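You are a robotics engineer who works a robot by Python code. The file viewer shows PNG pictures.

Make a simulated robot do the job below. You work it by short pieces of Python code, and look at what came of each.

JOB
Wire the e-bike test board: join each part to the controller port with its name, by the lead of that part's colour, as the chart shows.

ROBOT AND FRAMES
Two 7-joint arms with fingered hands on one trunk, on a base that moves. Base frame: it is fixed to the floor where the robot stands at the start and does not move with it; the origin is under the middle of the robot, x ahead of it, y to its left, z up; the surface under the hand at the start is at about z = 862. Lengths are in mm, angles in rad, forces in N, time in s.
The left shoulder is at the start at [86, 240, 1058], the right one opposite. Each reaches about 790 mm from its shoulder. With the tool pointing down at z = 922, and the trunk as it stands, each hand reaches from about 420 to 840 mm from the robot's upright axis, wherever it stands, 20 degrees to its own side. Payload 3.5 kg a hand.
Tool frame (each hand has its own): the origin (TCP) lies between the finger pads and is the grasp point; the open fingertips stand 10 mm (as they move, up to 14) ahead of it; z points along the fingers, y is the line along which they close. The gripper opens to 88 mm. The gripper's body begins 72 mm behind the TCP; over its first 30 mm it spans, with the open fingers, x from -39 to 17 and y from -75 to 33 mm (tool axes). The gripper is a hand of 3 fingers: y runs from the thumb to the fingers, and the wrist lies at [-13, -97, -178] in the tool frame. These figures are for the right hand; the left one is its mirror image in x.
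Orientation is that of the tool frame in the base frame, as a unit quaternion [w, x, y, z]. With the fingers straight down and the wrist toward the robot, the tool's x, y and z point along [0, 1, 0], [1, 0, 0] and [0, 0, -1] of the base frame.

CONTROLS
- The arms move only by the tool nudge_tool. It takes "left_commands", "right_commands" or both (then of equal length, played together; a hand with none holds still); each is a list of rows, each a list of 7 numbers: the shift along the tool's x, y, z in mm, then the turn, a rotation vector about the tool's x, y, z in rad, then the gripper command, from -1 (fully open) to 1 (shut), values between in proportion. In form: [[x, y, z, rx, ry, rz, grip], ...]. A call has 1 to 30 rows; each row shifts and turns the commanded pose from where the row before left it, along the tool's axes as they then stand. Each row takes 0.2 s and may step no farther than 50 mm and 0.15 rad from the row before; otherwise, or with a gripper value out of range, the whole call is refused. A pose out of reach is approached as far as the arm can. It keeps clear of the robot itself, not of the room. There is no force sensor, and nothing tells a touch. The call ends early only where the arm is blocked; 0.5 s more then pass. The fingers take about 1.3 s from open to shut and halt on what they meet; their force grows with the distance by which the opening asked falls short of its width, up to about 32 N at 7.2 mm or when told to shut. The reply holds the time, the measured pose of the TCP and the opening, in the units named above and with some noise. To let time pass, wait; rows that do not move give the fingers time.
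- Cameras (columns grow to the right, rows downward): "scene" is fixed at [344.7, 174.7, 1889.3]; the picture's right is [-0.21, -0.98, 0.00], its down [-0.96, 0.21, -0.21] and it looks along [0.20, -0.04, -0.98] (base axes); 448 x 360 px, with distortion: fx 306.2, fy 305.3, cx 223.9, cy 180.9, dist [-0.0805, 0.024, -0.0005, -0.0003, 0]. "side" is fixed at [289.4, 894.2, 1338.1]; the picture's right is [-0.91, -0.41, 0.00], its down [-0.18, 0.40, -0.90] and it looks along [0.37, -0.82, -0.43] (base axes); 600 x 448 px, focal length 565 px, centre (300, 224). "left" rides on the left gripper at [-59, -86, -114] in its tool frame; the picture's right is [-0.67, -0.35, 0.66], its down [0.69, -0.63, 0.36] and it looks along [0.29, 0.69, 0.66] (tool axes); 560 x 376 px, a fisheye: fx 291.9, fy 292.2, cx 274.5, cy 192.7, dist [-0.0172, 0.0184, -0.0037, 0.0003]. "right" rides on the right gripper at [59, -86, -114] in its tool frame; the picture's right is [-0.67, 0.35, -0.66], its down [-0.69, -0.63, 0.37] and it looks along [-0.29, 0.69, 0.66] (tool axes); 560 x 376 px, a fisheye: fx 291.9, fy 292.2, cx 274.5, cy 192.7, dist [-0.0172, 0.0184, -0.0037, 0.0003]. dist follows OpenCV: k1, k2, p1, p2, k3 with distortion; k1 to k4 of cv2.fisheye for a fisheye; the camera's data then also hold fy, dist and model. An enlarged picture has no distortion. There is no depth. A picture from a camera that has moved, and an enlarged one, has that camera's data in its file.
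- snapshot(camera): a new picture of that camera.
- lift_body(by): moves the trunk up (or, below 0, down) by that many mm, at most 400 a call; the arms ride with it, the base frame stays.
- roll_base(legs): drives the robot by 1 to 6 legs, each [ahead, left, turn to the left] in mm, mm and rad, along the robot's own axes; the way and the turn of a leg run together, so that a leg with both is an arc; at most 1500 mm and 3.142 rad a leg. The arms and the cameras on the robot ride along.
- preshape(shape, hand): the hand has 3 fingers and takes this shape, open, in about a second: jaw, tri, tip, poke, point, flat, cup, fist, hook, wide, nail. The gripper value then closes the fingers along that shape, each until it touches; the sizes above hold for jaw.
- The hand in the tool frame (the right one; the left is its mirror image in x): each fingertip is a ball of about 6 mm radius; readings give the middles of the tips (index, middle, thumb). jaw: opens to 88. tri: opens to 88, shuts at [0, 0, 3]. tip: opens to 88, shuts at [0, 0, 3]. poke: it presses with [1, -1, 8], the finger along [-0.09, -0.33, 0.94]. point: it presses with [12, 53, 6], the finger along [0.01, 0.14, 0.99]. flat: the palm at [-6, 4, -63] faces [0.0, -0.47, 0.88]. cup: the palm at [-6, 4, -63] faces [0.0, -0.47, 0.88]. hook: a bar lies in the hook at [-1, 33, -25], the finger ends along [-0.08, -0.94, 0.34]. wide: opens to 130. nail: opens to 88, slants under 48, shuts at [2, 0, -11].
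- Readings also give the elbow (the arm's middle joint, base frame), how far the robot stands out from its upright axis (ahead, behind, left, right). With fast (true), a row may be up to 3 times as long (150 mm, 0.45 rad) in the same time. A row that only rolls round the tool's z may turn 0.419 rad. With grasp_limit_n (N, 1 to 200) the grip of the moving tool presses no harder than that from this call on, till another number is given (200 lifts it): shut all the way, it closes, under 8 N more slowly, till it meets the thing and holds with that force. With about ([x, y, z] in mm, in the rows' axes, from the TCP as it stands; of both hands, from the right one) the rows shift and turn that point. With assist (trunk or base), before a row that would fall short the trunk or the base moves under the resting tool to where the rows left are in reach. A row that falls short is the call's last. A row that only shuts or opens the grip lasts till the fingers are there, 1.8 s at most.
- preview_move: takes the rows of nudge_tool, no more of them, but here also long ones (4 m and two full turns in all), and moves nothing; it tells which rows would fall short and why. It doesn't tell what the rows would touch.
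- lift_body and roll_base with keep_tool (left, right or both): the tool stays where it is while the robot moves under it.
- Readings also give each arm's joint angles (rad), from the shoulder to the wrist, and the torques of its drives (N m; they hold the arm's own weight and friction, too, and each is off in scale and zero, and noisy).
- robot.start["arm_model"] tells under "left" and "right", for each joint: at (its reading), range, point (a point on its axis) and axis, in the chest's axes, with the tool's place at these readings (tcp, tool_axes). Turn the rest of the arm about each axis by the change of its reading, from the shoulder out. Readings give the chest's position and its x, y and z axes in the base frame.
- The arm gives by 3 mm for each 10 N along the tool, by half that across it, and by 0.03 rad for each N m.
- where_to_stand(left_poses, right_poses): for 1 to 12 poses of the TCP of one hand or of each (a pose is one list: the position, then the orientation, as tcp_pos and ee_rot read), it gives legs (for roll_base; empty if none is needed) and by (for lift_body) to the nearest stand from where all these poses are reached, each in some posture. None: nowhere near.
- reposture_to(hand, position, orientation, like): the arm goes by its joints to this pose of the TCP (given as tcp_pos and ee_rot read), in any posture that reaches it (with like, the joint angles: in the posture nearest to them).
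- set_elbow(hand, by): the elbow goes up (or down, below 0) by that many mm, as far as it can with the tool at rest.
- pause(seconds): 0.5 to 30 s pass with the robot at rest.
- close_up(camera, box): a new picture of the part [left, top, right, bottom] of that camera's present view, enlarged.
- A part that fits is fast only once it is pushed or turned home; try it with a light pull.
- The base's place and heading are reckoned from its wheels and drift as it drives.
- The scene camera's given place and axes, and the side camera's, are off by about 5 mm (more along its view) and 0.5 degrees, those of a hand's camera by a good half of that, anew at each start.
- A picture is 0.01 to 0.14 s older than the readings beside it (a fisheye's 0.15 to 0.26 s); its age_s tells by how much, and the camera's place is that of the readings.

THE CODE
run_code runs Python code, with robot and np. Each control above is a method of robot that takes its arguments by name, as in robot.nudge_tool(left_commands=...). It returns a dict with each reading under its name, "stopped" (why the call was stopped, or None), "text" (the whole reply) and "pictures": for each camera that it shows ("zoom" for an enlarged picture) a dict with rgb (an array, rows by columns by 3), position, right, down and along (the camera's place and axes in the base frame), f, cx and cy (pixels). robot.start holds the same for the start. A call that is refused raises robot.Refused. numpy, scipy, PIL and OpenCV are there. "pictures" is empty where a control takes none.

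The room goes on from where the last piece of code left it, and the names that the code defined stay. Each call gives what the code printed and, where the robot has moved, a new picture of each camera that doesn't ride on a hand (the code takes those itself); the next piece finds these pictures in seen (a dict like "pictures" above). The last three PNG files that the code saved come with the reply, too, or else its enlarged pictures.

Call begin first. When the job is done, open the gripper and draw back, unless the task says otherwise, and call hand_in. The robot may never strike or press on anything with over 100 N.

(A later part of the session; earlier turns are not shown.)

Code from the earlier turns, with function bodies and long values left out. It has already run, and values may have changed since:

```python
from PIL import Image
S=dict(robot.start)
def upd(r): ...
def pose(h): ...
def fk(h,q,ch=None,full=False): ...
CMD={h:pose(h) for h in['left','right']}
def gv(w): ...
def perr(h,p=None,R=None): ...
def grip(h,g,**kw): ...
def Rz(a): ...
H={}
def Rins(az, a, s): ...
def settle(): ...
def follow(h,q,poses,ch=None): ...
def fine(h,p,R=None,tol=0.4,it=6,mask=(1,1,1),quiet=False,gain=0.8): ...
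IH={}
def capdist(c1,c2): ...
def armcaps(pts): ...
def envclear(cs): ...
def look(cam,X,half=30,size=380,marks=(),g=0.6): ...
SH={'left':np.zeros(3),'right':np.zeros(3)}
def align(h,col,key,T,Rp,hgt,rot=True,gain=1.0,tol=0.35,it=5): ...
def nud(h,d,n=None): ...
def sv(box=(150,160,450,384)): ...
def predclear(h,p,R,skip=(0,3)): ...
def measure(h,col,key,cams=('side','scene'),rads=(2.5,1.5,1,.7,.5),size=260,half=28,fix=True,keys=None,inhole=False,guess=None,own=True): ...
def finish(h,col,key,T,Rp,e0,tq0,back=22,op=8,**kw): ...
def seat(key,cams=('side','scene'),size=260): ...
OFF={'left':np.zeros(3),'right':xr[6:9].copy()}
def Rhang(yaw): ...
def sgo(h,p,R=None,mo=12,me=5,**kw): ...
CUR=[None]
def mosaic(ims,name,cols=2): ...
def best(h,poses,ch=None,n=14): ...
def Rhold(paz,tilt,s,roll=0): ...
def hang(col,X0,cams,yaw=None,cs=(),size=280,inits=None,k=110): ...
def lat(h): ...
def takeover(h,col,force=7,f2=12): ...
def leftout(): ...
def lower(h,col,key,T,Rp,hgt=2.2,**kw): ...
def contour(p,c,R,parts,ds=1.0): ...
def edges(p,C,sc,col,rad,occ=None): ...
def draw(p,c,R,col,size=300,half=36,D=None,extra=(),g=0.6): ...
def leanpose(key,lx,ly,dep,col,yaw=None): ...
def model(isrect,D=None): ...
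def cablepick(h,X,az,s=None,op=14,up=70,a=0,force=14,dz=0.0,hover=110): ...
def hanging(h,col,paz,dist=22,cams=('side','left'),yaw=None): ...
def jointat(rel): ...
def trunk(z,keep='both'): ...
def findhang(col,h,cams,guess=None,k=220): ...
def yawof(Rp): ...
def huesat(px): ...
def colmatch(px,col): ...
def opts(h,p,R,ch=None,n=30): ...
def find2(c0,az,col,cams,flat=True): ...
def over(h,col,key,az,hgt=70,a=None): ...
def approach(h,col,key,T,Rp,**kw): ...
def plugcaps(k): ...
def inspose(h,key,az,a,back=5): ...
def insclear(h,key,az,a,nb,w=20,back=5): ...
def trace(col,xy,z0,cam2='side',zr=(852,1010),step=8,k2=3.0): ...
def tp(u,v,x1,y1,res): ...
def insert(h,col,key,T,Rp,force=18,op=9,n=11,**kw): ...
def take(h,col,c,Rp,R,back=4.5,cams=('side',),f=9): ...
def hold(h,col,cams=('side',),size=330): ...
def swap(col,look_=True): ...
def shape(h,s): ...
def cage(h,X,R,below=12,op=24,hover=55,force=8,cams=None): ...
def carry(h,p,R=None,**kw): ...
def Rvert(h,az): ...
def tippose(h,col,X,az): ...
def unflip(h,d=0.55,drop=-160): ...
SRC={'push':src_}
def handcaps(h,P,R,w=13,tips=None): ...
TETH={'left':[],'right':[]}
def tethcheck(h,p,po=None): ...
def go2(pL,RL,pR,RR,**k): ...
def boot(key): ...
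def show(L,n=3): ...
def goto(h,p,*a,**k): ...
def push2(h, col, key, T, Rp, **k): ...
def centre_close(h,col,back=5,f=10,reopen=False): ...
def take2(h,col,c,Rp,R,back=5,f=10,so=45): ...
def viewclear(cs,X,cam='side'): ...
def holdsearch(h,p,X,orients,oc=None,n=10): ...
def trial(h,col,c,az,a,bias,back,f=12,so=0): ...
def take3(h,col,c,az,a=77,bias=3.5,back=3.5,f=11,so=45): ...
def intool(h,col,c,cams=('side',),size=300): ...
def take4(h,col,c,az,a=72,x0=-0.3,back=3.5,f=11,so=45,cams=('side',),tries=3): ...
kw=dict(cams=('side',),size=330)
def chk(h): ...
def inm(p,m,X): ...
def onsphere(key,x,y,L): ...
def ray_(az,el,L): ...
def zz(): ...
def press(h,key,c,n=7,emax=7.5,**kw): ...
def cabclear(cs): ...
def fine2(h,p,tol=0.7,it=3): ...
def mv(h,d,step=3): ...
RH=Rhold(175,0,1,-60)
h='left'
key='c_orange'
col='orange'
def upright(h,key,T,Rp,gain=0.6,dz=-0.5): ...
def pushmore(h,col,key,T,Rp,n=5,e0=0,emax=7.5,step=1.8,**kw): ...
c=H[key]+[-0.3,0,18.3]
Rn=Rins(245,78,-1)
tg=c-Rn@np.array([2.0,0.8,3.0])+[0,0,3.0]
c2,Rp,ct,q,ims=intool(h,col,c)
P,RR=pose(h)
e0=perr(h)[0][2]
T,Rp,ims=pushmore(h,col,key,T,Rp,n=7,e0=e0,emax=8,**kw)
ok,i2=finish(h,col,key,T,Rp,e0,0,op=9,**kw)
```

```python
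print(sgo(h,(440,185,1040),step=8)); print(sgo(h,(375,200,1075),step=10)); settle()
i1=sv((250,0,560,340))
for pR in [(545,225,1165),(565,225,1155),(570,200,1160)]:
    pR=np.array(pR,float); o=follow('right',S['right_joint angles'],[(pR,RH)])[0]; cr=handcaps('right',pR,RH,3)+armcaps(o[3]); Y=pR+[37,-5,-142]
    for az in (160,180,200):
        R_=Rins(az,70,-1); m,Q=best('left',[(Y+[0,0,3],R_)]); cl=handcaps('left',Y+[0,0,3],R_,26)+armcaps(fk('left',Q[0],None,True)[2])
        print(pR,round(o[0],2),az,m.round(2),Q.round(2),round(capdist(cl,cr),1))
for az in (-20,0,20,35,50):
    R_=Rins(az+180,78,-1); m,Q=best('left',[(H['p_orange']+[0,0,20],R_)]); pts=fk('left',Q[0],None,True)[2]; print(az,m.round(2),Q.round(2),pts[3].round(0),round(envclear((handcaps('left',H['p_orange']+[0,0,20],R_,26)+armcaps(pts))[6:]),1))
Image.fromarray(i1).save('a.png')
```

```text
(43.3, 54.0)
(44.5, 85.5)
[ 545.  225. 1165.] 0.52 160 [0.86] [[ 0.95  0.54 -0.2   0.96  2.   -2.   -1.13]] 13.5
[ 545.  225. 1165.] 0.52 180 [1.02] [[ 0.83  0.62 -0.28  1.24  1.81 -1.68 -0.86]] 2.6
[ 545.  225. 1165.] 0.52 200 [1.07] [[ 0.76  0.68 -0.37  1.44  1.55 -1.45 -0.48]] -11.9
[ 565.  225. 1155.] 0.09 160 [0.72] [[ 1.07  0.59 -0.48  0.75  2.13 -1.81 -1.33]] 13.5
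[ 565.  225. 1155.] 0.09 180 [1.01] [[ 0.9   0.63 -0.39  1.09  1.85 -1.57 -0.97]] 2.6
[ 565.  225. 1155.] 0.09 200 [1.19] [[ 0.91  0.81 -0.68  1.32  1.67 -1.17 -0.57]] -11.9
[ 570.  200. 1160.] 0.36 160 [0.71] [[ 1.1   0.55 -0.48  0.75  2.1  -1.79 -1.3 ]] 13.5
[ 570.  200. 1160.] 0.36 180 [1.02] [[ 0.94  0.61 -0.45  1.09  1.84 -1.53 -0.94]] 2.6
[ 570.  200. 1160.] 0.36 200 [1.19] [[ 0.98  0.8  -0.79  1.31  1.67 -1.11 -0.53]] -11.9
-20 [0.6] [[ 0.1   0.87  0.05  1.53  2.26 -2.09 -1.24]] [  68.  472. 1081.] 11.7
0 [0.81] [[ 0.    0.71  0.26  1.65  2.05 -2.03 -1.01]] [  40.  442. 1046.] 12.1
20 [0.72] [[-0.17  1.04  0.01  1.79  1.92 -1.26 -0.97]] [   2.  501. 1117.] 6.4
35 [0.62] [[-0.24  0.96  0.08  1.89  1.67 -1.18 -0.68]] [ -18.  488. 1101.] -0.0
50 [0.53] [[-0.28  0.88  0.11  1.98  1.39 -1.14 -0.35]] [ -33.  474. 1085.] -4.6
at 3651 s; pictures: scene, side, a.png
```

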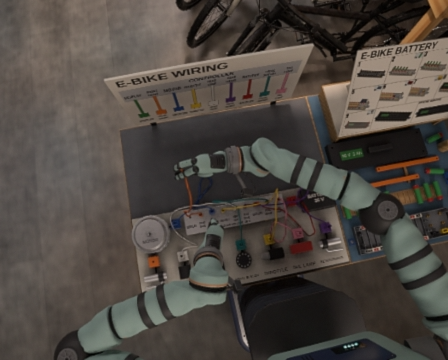

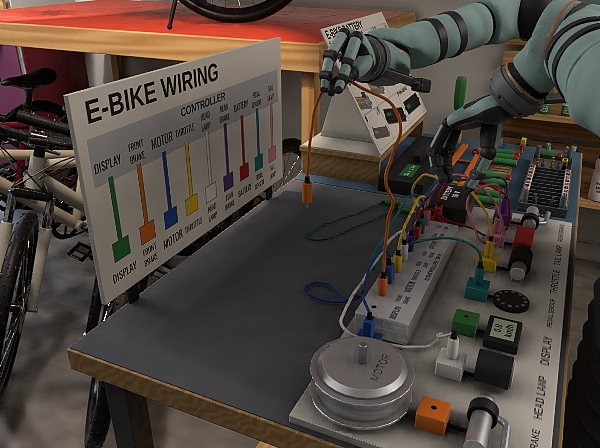

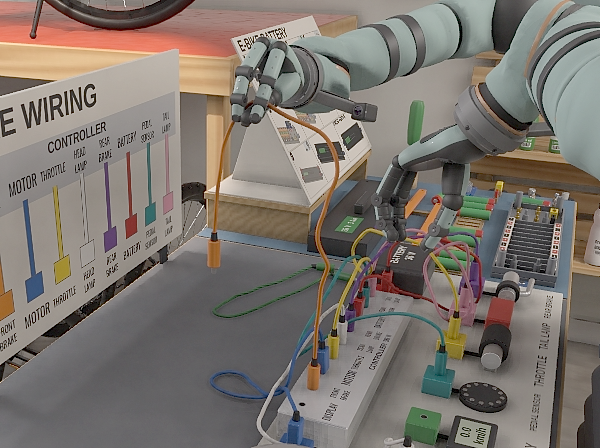

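```python
cY,_,i2=hang('orange',pose('right')[0]+[37,-5,-142],('scene','side')); print(cY-pose('right')[0])
off=cY-pose('right')[0]
for paz,tilt,roll in [(175,0,-60),(190,0,-60),(175,20,-60),(190,20,-60),(175,0,-80)]:
    RH_=Rhold(paz,tilt,1,roll); pR=np.array([535,200,1165.]); o=follow('right',S['right_joint angles'],[(pR,RH_)])[0]; cr=handcaps('right',pR,RH_,3)+armcaps(o[3]); Y=pR+Rz(paz-175)@off+([-8,0,-6] if tilt else 0)
    out=[]
    for az in (135,150,165):
        R_=Rins(az,69,-1); m,Q=best('left',[(Y+[0,0,3],R_)]); cl=handcaps('left',Y+[0,0,3],R_,26)+armcaps(fk('left',Q[0],None,True)[2]); out.append((az,round(m[0],2),round(capdist(cl,cr),1)))
    print(paz,tilt,roll,round(o[0],2),o[2].round(2),out)
```

```text
hang [ 565.7  242.2 1042. ] lean [-0.8  3.2] yaw 0.0 ['8/101', '124/141'] []
[  35.23    0.17 -144.96]
175 0 -60 0.57 [ 1.52  0.26 -1.58  0.89 -2.21 -0.83 -2.  ] [(135, np.float64(0.58), 30.3), (150, np.float64(0.72), 23.6), (165, np.float64(0.93), 16.5)]
190 0 -60 0.48 [ 1.54  0.11 -1.66  0.52 -2.25 -1.31 -1.57] [(135, np.float64(0.57), 36.3), (150, np.float64(0.75), 30.3), (165, np.float64(0.93), 23.6)]
175 20 -60 0.6 [ 1.52  0.25 -1.61  0.87 -2.16 -0.8  -1.69] [(135, np.float64(0.56), 26.3), (150, np.float64(0.76), 21.6), (165, np.float64(0.94), 16.9)]
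190 20 -60 0.18 [ 1.55  0.12 -1.71  0.54 -2.19 -1.26 -1.27] [(135, np.float64(0.55), 32.4), (150, np.float64(0.74), 28.2), (165, np.float64(0.91), 23.6)]
175 0 -80 0.47 [ 1.33  0.07 -1.36  0.59 -2.14 -1.21 -1.99] [(135, np.float64(0.59), 32.1), (150, np.float64(0.76), 25.6), (165, np.float64(0.93), 18.7)]
at 3651 s; pictures: 7188_zoom.png, 7189_zoom.png
```

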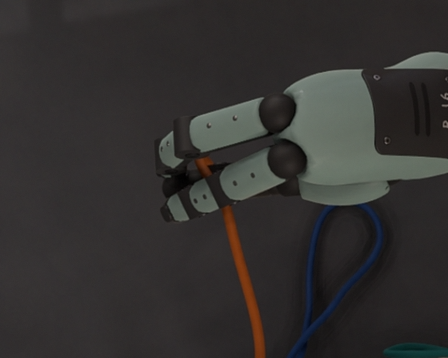

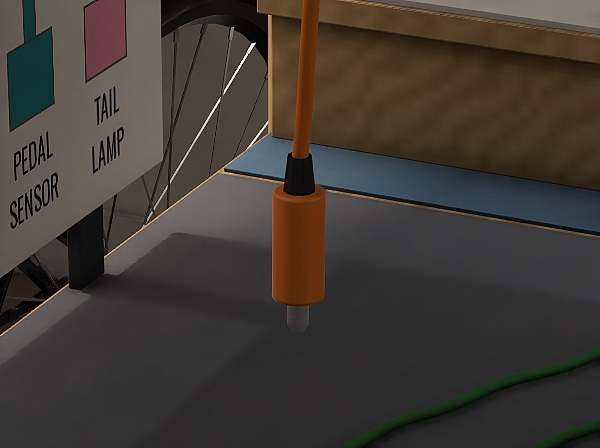

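```python
RH=Rhold(185,0,1,-60); RT=Rins(155,69,-1)
way=[(np.array([385,330,1100.]),Rins(215,70,-1)),(np.array([500,340,1080.]),RT),(np.array([525,260,1030.]),RT)]
for o in follow(h,S[h+'_joint angles'],way): print(round(o[0],2),round(o[1],1),o[2].round(2),o[3][3].round(0))
print(sgo(h,*way[0])); print(sgo('right',(535,200,1168),RH,step=5)); grip(h,gv(26)); print(sgo(h,*way[1])); print(sgo(h,*way[2]),S[h+'_joint angles'])
upd(robot.pause(seconds=3))
cY,_,i2=hang('orange',pose('right')[0]+[35,6,-145],('side','left')); mosaic(i2+[sv((180,0,500,340))],'a.png',3)
```

```text
0.02 0.0 [ 0.57  1.88 -0.71  2.29  1.67 -0.61 -0.12] [  59.  528. 1361.]
0.26 0.0 [ 0.86  1.14 -0.58  1.28  2.6  -1.87 -1.3 ] [ 210.  478. 1219.]
0.35 0.0 [ 0.84  0.88 -0.52  1.27  2.33 -1.8  -1.23] [ 240.  432. 1168.]
(81.3, 131.3)
(128.7, 181.6)
(110.4, 140.2)
(62.4, 95.8) [0.97, 1.044, -0.855, 1.311, 2.482, -1.55, -1.377]
hang [ 568.3  209.5 1026.6] lean [ 2.2 -4.1] yaw 0.1 ['58/136', '6/146'] [array([-3.2, -2.4,  1.4])]
at 3664 s; pictures: scene, side, a.png
```

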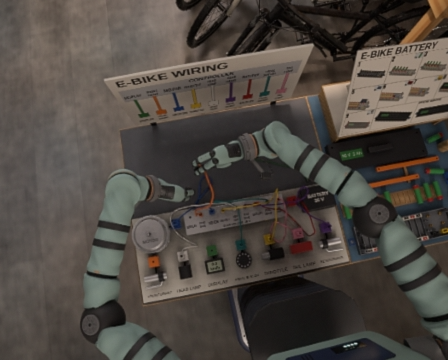

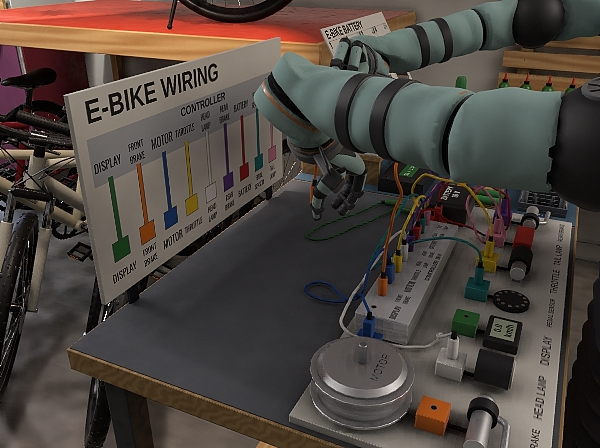

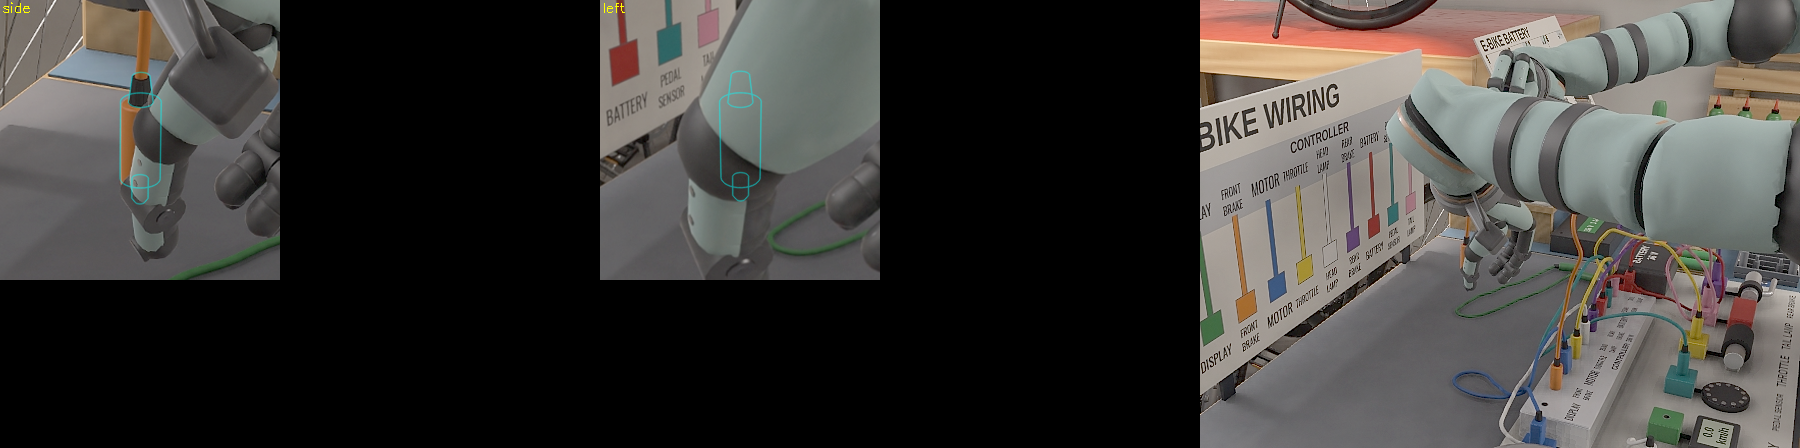

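```python
ims=take4(h,'orange',np.array([569,208,1024.]),155,a=69,so=30,x0=-0.8); mosaic(ims,'a.png',4); chk(h)
```

```text
(37.2, 97.6)
hang [ 570.4  204.5 1023. ] lean [2.4 5.6] yaw 179.9 ['120/142', '95/137'] [array([ 1.4,  0.8, -0.3])]
 in tool [-0.4  2.9  8.4] at tips [1.6 3.5 3. ]
x0 -0.8 y [ 0.6 10.  -8.5] w 0.0
hang [ 570.3  205.1 1023.1] lean [2.2 6. ] yaw 179.9 ['122/143', '80/139'] [array([ 1.9,  1.2, -0.6])]
 in tool [1.7 3.3 8. ] at tips [3.6 3.8 3. ]
hang [ 570.5  204.9 1023.2] lean [2.4 5.7] yaw 180.0 ['122/141', '97/138'] [array([ 0.7,  0.4, -0.1])]
 in tool [-3.2 -0.5  6.9] at tips [-1.7 -0.1  3. ]
x0 1.7 y [ 9.   8.8 -8.1] w 4.2
hold [ 571.7  204.2 1023.6] a=79 side=-8 lat [-1.8  4.4 -0.7] tips along [-3.3 -5. ] radial [9.9 9.2] opp 163 w 4.2 ['67/135', '69/139'] sh [0.6 0.2 0.1]
w 4.2 [ 8.8  8.8 -8.1]
at 3686 s; pictures: scene, side, a.png
```

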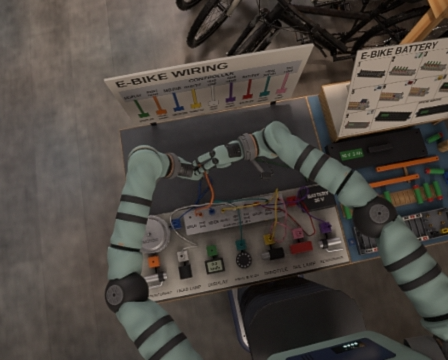

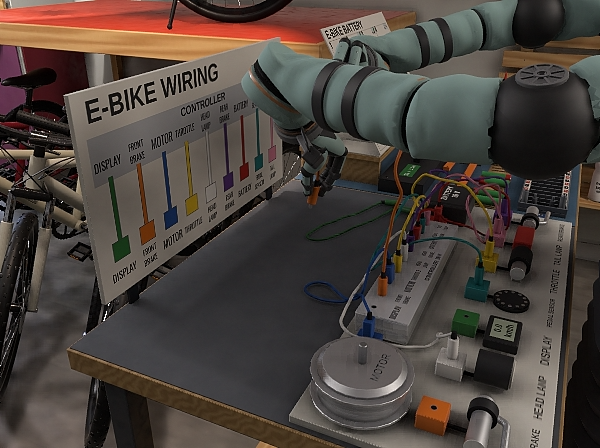

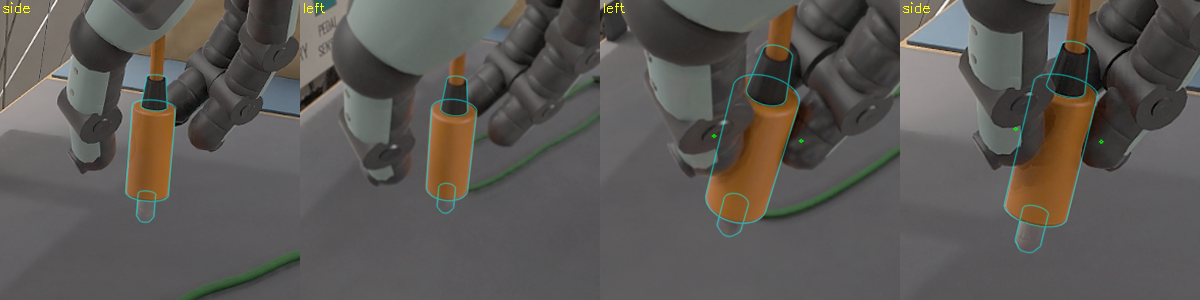

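```python
TETH['left']=[('other',148)]; TETH['right']=[('other',148),(boot('c_orange'),300)]
RH2=Rhold(175,0,1,-40); pL,RL=tippose(h,col,(585,255,965),-10); print(pL)
o=follow('right',S['right_joint angles'],[(np.array([555,195,1105.]),RH2)])[0]; print(round(o[0],2),o[2].round(2))
go2(pL,RL,(555,195,1105),RH2,step=6,astep=0.05); chk(h); i1=sv((200,0,500,340))
TETH['left']=[(boot('c_orange'),400)]; TETH['right']=[]
grip('right',gv(50)); upd(robot.pause(seconds=1.0)); chk(h)
X=pose('right')[0]; mosaic([i1[:400,:400],look('right',X,60,400),look('scene',X,110,400)],'a.png',3)
```

```text
[585.36 255.66 994.46]
0.51 [ 1.64  0.13 -1.9   0.64 -2.32 -0.85 -1.65]
go2 28 131 2.8 0.0 [2.8 1.9]
w 2.8 [ 8.8  7.2 -8.1]
w 2.8 [ 8.8  7.2 -8.1]
at 3692 s; pictures: scene, side, a.png
```

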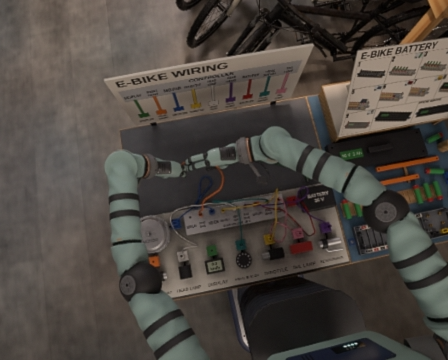

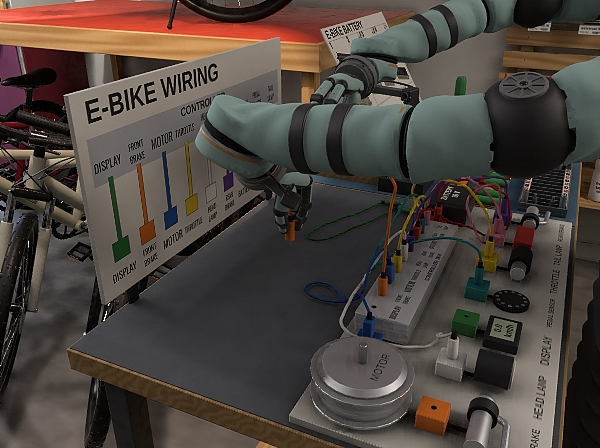

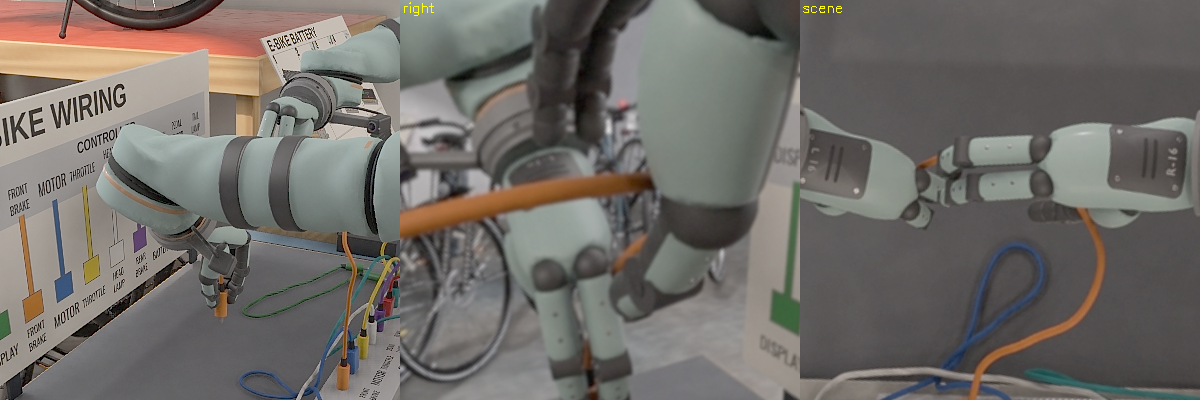

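```python
goto(h,CMD[h][0]+[0,25,5],step=5,quiet=True); grip('right',-1); chk(h)
RH3=Rhold(175,0,1,-10); pR=np.array([552,160,1105.]); o=follow('right',S['right_joint angles'],[(pR,RH3)])[0]; print(round(o[0],2),o[2].round(2))
goto('right',pR,RH3,step=5,astep=0.06,quiet=True); settle(); chk(h); X=pose('right')[0]; i1=[look('right',X,70,400),look('scene',X,110,400)]
goto('right',pR+[0,-10,35],RH3,step=5,quiet=True); upd(robot.pause(seconds=0.7)); chk(h)
mosaic(i1+[look('right',X,70,400),look('scene',X,110,400)],'a.png',4)
```

```text
w 2.8 [ 8.8  7.2 -8.1]
0.24 [ 1.91  0.04 -2.33  0.59 -2.48 -0.98 -1.07]
w 2.8 [ 8.8  7.2 -8.1]
w 2.8 [ 8.8  7.2 -8.1]
at 3706 s; pictures: scene, side, a.png
```

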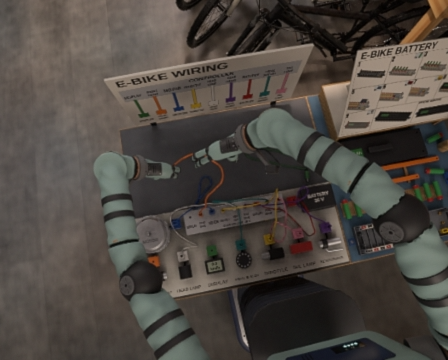

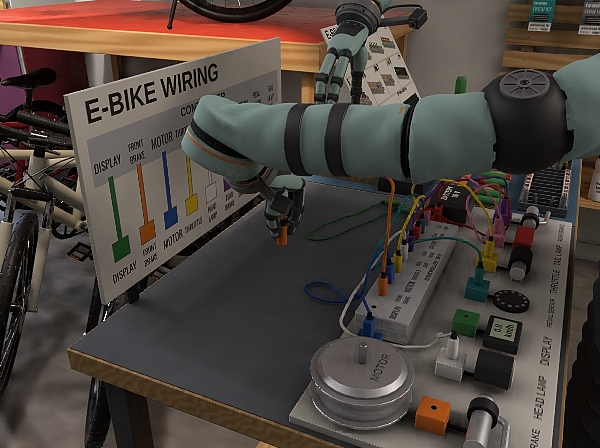

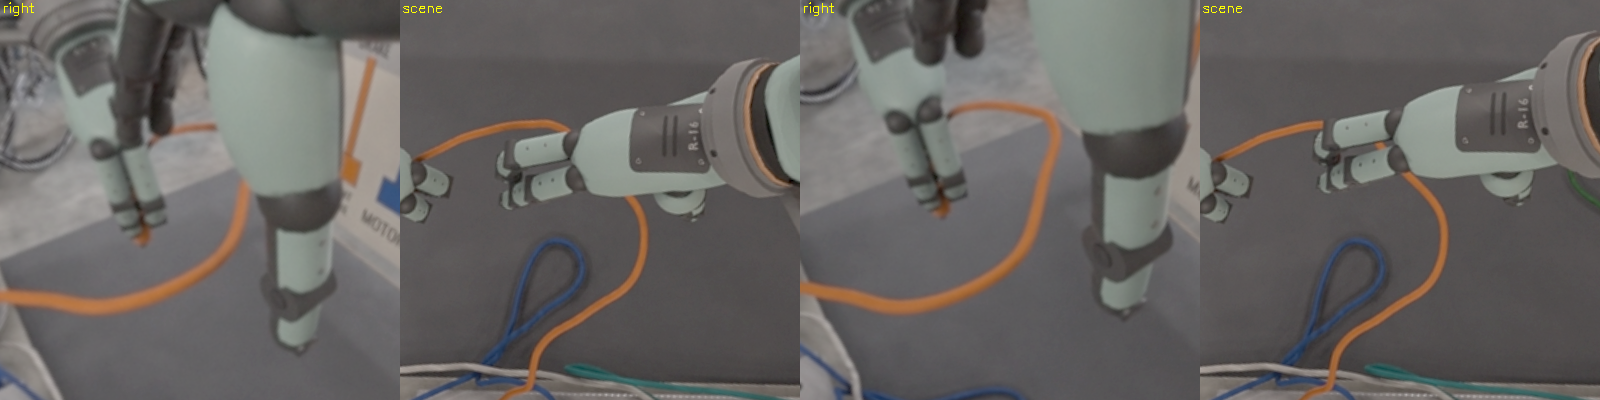

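```python
goto('right',(545,100,1200),RH3,step=10,quiet=True); sgo('right',(500,-60,1230),Rhold(150,0,1,-20))
key='p_orange'; CUR[0]=key
way=[tippose(h,col,X,az) for X,az in [((520,395,975),0),((420,425,965),5),(H[key]+[0,0,45],10)]]
for o in follow(h,S[h+'_joint angles'],way+[tippose(h,col,H[key]+[0,0,-8],10)]): print(round(o[0],2),round(o[1],1),o[2].round(2),o[3][3].round(0))
ims=[]
for p,R_ in way:
    print(sgo(h,p,R_,step=10,me=3)); chk(h)
settle(); print(predclear(h,*tippose(h,col,H[key]+[0,0,-8],10)))
T,Rp,ims=measure(h,col,key,**kw); mosaic(ims+[look('scene',np.array([430,320,930]),150,330)],'a.png',3)
```

```text
0.44 0.0 [ 0.75  0.92 -0.28  0.91  2.38 -1.94 -1.12] [ 221.  448. 1162.]
0.47 0.0 [ 0.27  1.05  0.01  1.39  2.39 -1.84 -1.01] [ 107.  496. 1132.]
0.52 0.0 [-0.1   0.97  0.2   1.72  2.25 -1.68 -0.99] [  18.  492. 1103.]
0.66 0.0 [-0.08  0.86  0.17  1.62  2.15 -1.69 -1.1 ] [  20.  471. 1074.]
(335.4, 94.7)
w 1.9 [ 8.8  7.2 -8.4]
(360.2, 51.8)
w 1.9 [ 8.8  7.2 -8.4]
(361.9, 44.9)
w 1.7 [ 8.8  7.2 -8.4]
([(13.1, 'm', 'motor'), (13.5, 'm', 'motor'), (15.8, 'm', 'socks')], 0.45, 0.0)
tip [ 1.5  2.5 45.7] lean [3.  1.8] 59/135 29/141 a=82 ct [-0.8  1.2  6.7] sh [-0.4  1.1 -1.1][2] w 1.7 err [-0.1  1.6  1.2] tq 6.9
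at 3724 s; pictures: scene, side, a.png
```

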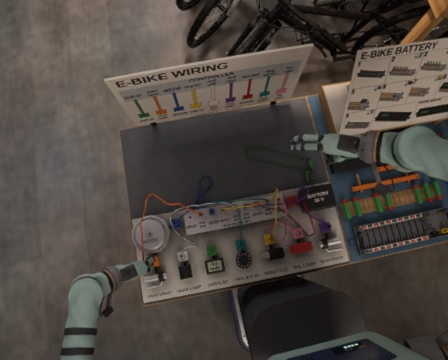

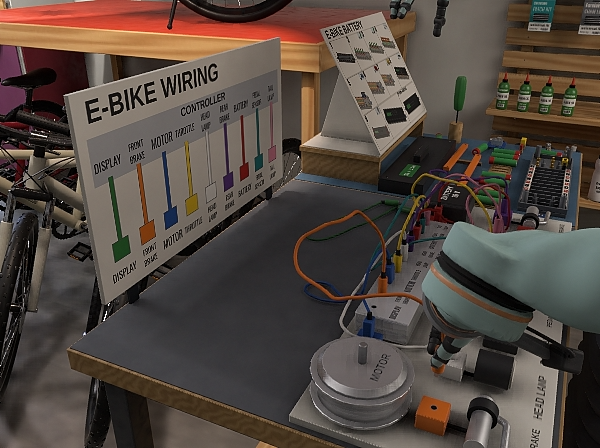

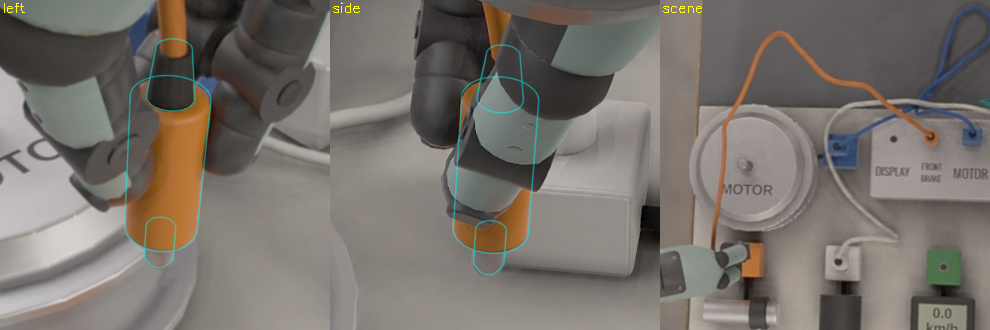

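```python
p,R_=tippose(h,col,H[key]+[0,0,20],-18); print(predclear(h,*tippose(h,col,H[key]+[0,0,-8],-18)))
goto(h,p,R_,step=6,quiet=True); settle(); chk(h)
T,Rp,ims=measure(h,col,key,**kw); align(h,col,key,T,Rp,6,it=3); chk(h); T,Rp,i2=measure(h,col,key,**kw)
mosaic(ims+i2+[look('left',H[key]+[0,0,4],14,330),look('side',H[key]+[0,0,4],14,330)],'a.png',4)
```

```text
([(15.8, 'm', 'parts'), (16.1, 'm', 'socks'), (18.1, 'm', 'parts')], 0.25, 0.0)
w 1.6 [ 8.8  7.  -8.4]
tip [ 0.4  1.9 19.9] lean [0.4 1.2] 72/135 38/142 a=82 ct [-1.6  1.8  6.7] sh [ 0.2  1.2 -1. ][1] w 1.6 err [ 0.6  1.6 -0.2] tq 9.1
w 1.5 [ 8.8  7.  -8. ]
tip [ 0.4 -0.1  4.3] lean [2.4 0.8] 50/135 18/141 a=84 ct [-0.9 -0.3  8.4] sh [-0.5  0.1 -0.2][1] w 1.5 err [0.1 2.3 1.5] tq 9.7
at 3733 s; pictures: scene, side, a.png
```

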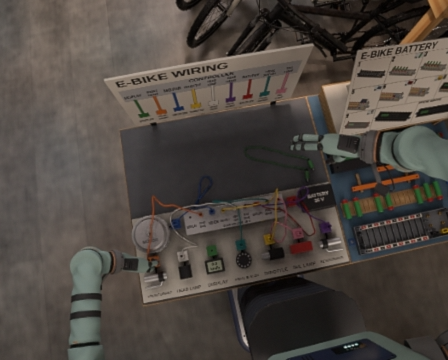

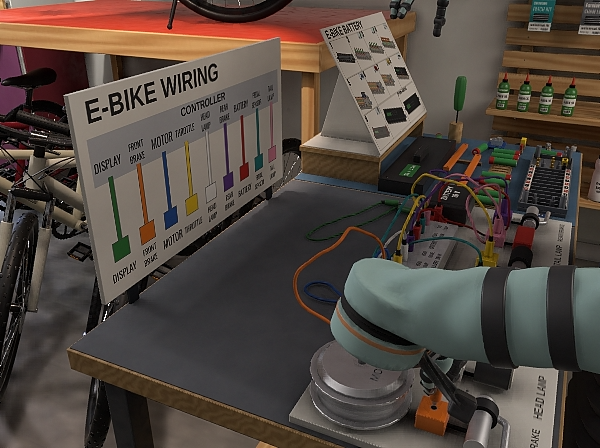

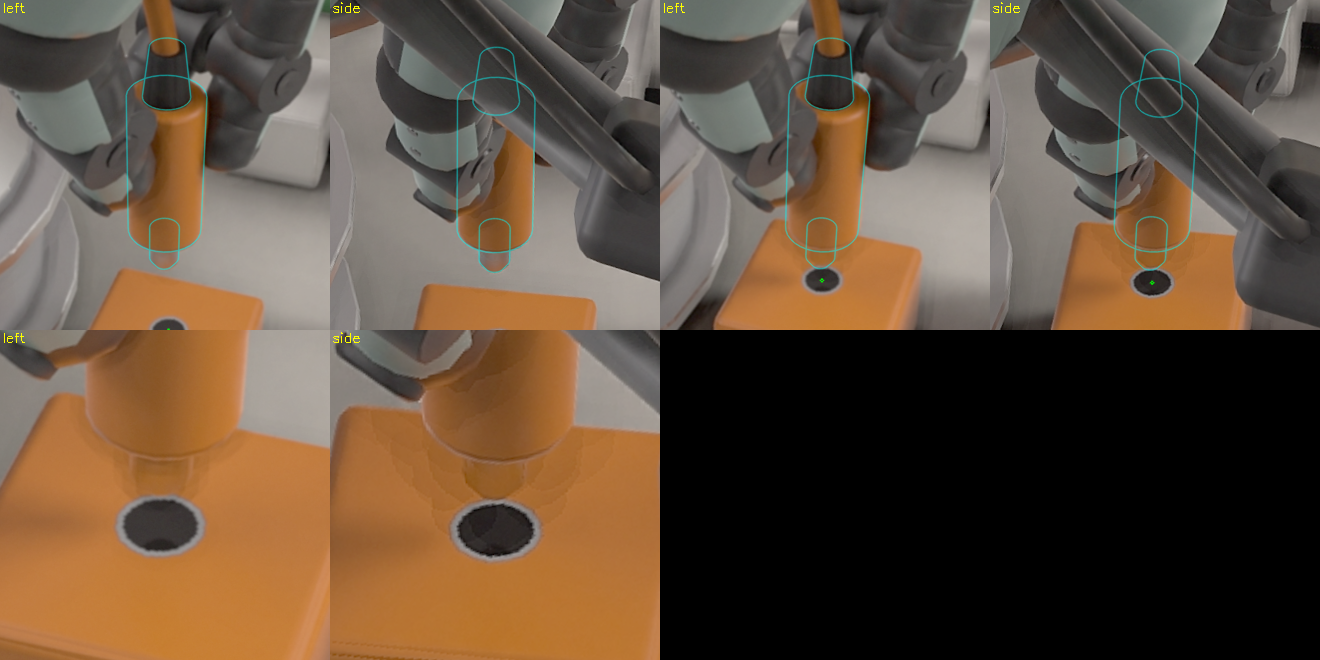

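```python
T,Rp,i2=measure(h,col,key,cams=('side','scene'),size=330); mosaic(i2+[look('scene',H[key]+[0,0,8],25,330)],'a.png',4); print(S[h+'_fingertips'])
```

```text
tip [ 0.1 -1.2  3.5] lean [1.8 0.2] 52/135 18/141 0/107 a=84 ct [-0.8  0.3  9.4] sh [-0.6  0.  -0.2][1] w 1.5 err [0.1 2.3 1.5] tq 9.7
[[-8.9, 8.8, 3.5], [6.8, 7.0, 3.1], [1.2, -8.0, 2.1]]
at 3737 s; pictures: a.png
```

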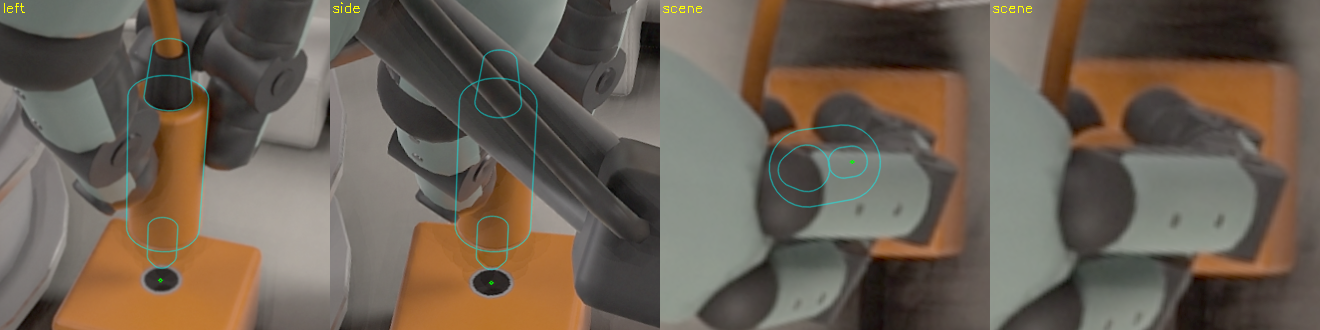

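```python
RV=Rhold(200,0,1,-15); pV=np.array([520,90,1110.])
o=follow('right',S['right_joint angles'],[(pV,RV)])[0]; print(round(o[0],2),round(o[1],1),o[2].round(2))
print(sgo('right',pV,RV)); settle(); X=H[key]+[0,0,3]
mosaic([look('right',X,14,400),look('right',X,50,400),look('side',X,14,400)],'a.png',3); chk(h)
```

```text
0.28 0.0 [ 1.83  0.21 -2.2   0.63 -2.41 -1.45 -1.3 ]
(325.5, 165.6)
w 1.0 [ 8.3  7.1 -7.5]
at 3743 s; pictures: scene, side, a.png
```

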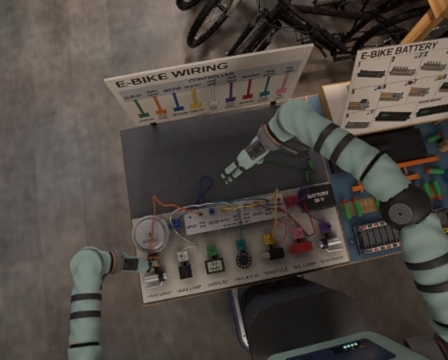

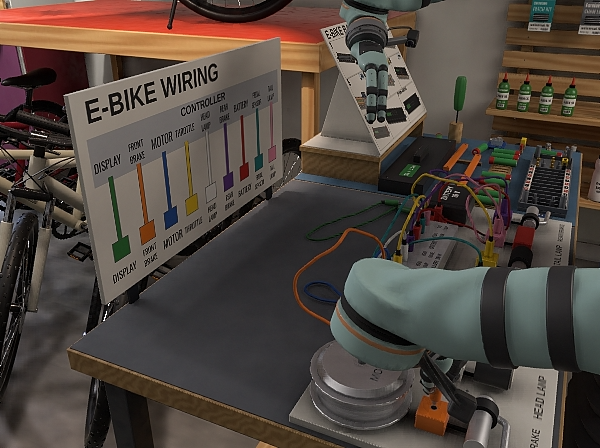

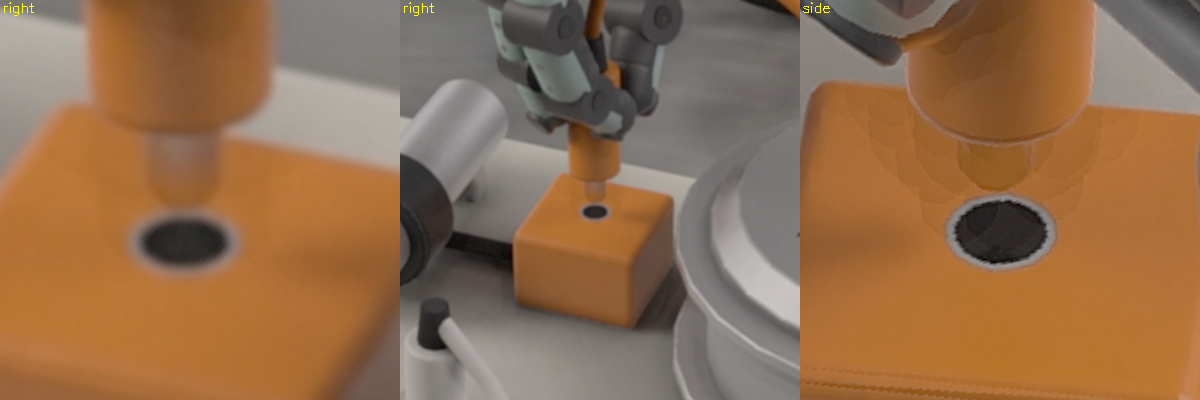

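```python
nud(h,[-0.2,1.0,-2.0]); chk(h); i1=[look('right',X,14,400),look('side',X,14,400)]
T,Rp,i2=measure(h,col,key,cams=('side',),size=400); mosaic(i1+i2,'a.png',4)
```

```text
w 1.3 [ 9.8  7.1 -7. ]
tip [ 0.8 -1.2 -2.7] lean [0.5 2.9] 41/136 19/142 a=82 ct [-1.3  4.4 13.8] sh [ 0.5  0.6 -0.5][0] w 1.3 err [1.8 4.2 1.3] tq 9.6
at 3747 s; pictures: scene, side, a.png
```

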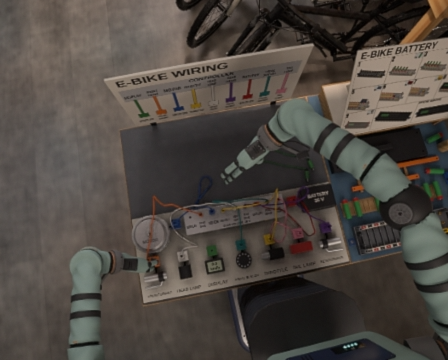

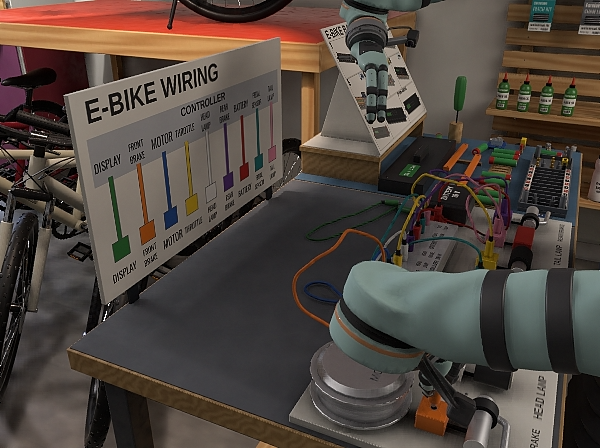

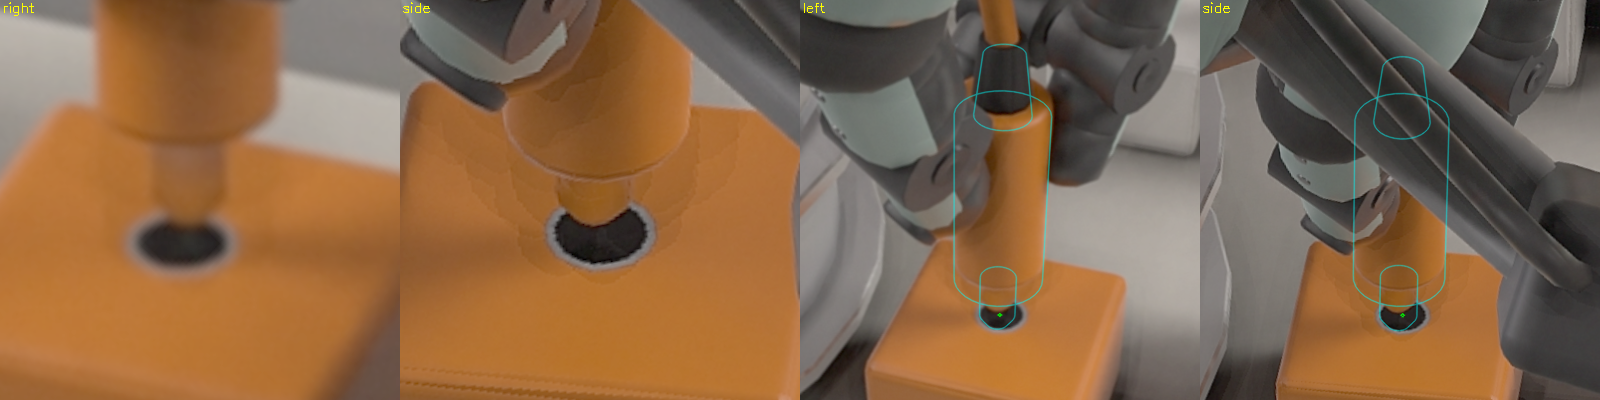

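```python
e0=perr(h)[0][2]; ims=[]
nud(h,[-0.5,0,-2.5]); chk(h); print(perr(h)[0]); ims+=[look('right',X,14,400),look('side',X,14,400)]
nud(h,[0,0,-2.0]); chk(h); print(perr(h)[0]); ims+=[look('right',X,14,400),look('side',X,14,400)]
mosaic(ims,'a.png',4)
```

```text
w 2.9 [ 9.2  7.1 -7.6]
[0.19 2.05 1.69]
w 2.9 [ 9.2  7.1 -7.6]
[2.09 2.75 2.09]
at 3752 s; pictures: scene, side, a.png
```

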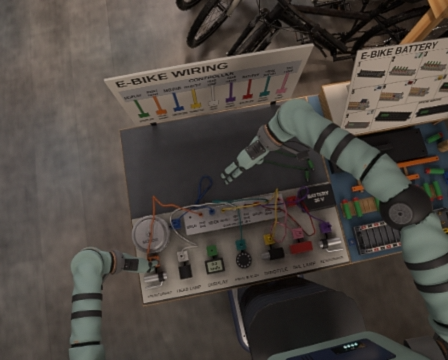

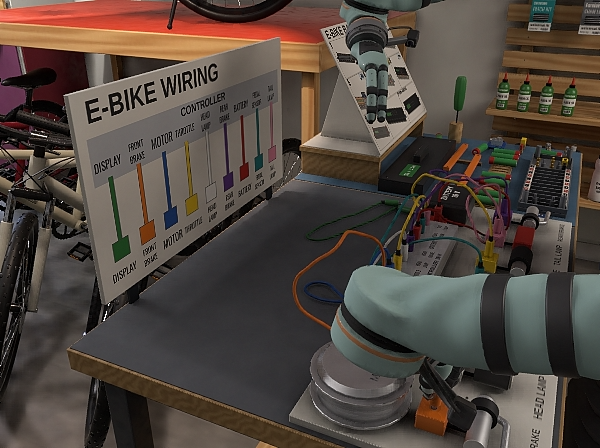

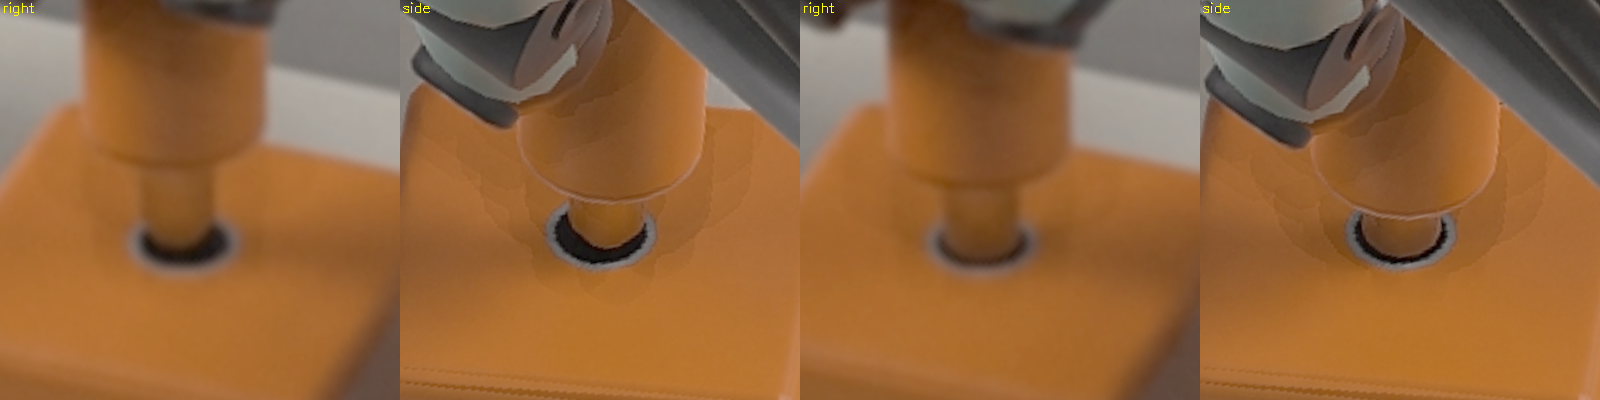

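```python
grip(h,1,grasp_limit_n=12); ims=[]
for i in range(4):
    nud(h,[0,0,-1.8]); chk(h); print(perr(h)[0].round(1),pose(h)[0]-H[key]); ims+=[look('right',X+[0,0,6],20,300),look('side',X+[0,0,6],20,300),look('left',X+[0,0,10],25,300)]
    if perr(h)[0][2]-e0>5.5: break
mosaic(ims,'a.png',6)
```

```text
w 1.4 [ 9.3  7.1 -7.4]
[0.1 2.8 2.3] [-0.58  2.07 27.78]
w 1.5 [ 9.3  7.1 -7.4]
[0.3 3.4 3. ] [-0.38  2.67 26.68]
w 0.3 [ 9.3  7.1 -8.2]
[1.  2.5 3. ] [ 0.32  1.77 24.88]
w 1.2 [ 8.   7.1 -6.3]
[0.2 4.7 3.5] [-0.48  3.97 23.58]
at 3762 s; pictures: scene, side, a.png
```

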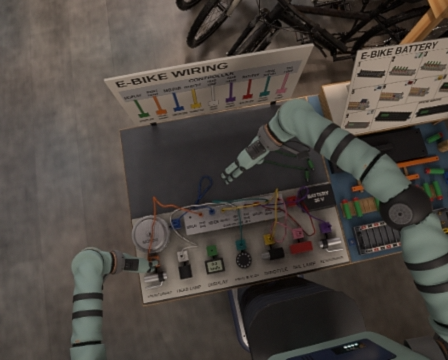

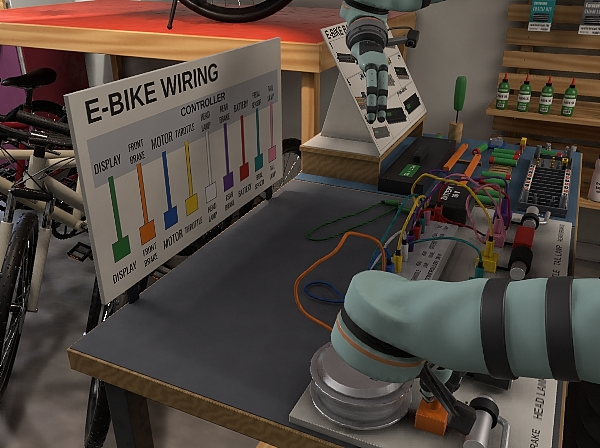

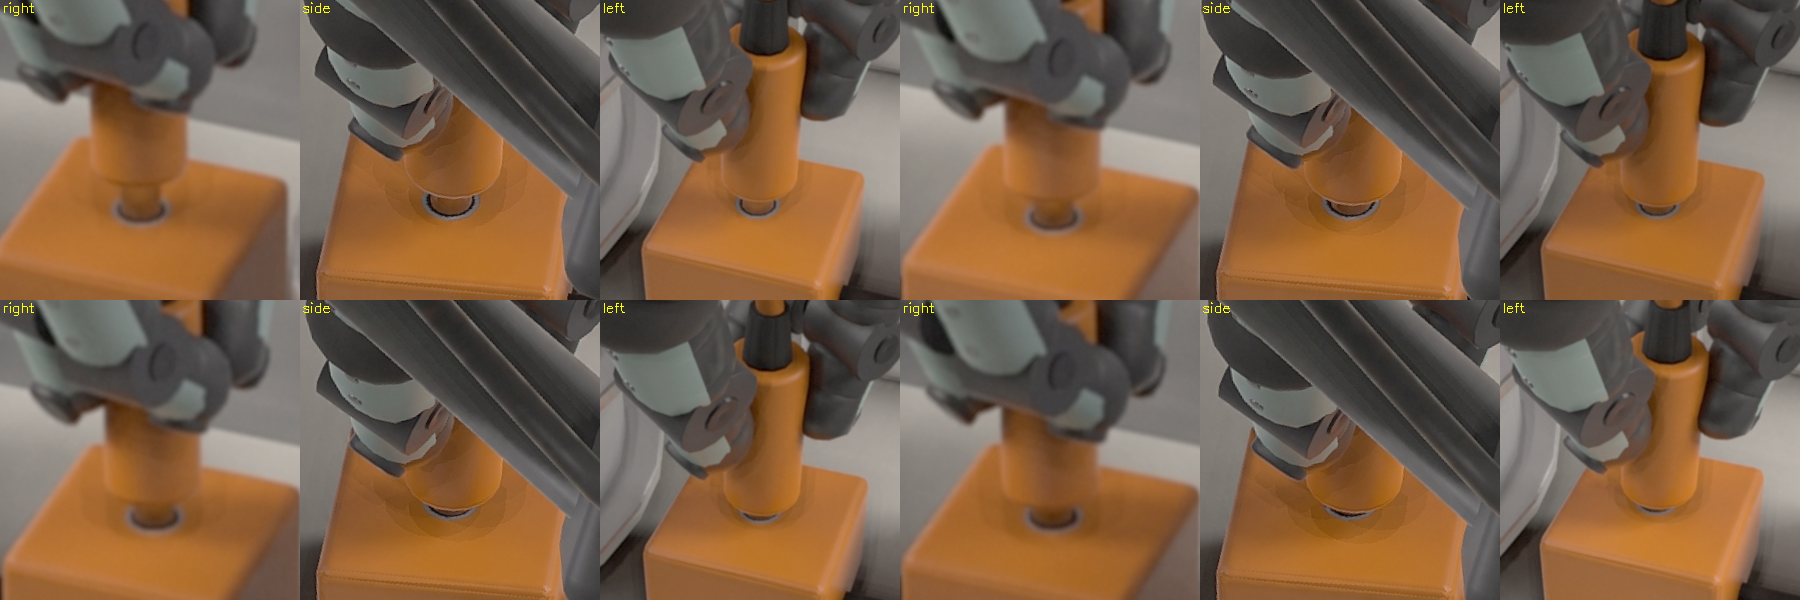

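```python
ims=[]
for i in range(3):
    nud(h,[0,-0.3,-1.6]); print(S[h+'_fingertips'],perr(h)[0].round(1),pose(h)[0]-H[key]); ims+=[look('right',X+[0,0,6],20,300),look('side',X+[0,0,6],20,300),look('left',X+[0,0,10],25,300)]
    y=np.array(S[h+'_fingertips'])[:,1]
    if perr(h)[0][2]-e0>6 or y[:2].mean()-y[2]<12.5: break
mosaic(ims,'a.png',6)
```

```text
[[-7.7, 9.0, 4.2], [7.5, 7.1, 3.3], [2.2, -6.3, 2.2]] [1.  2.  6.6] [ 0.32  0.97 25.08]
[[-7.7, 9.0, 4.2], [7.5, 7.1, 3.3], [2.2, -6.3, 2.2]] [0.3 3.5 4.4] [-0.38  2.17 21.28]
[[-7.7, 9.0, 4.2], [7.5, 7.1, 3.3], [2.2, -6.3, 2.2]] [1.5 3.1 4.4] [ 0.82  1.47 19.68]
at 3769 s; pictures: scene, side, a.png
```

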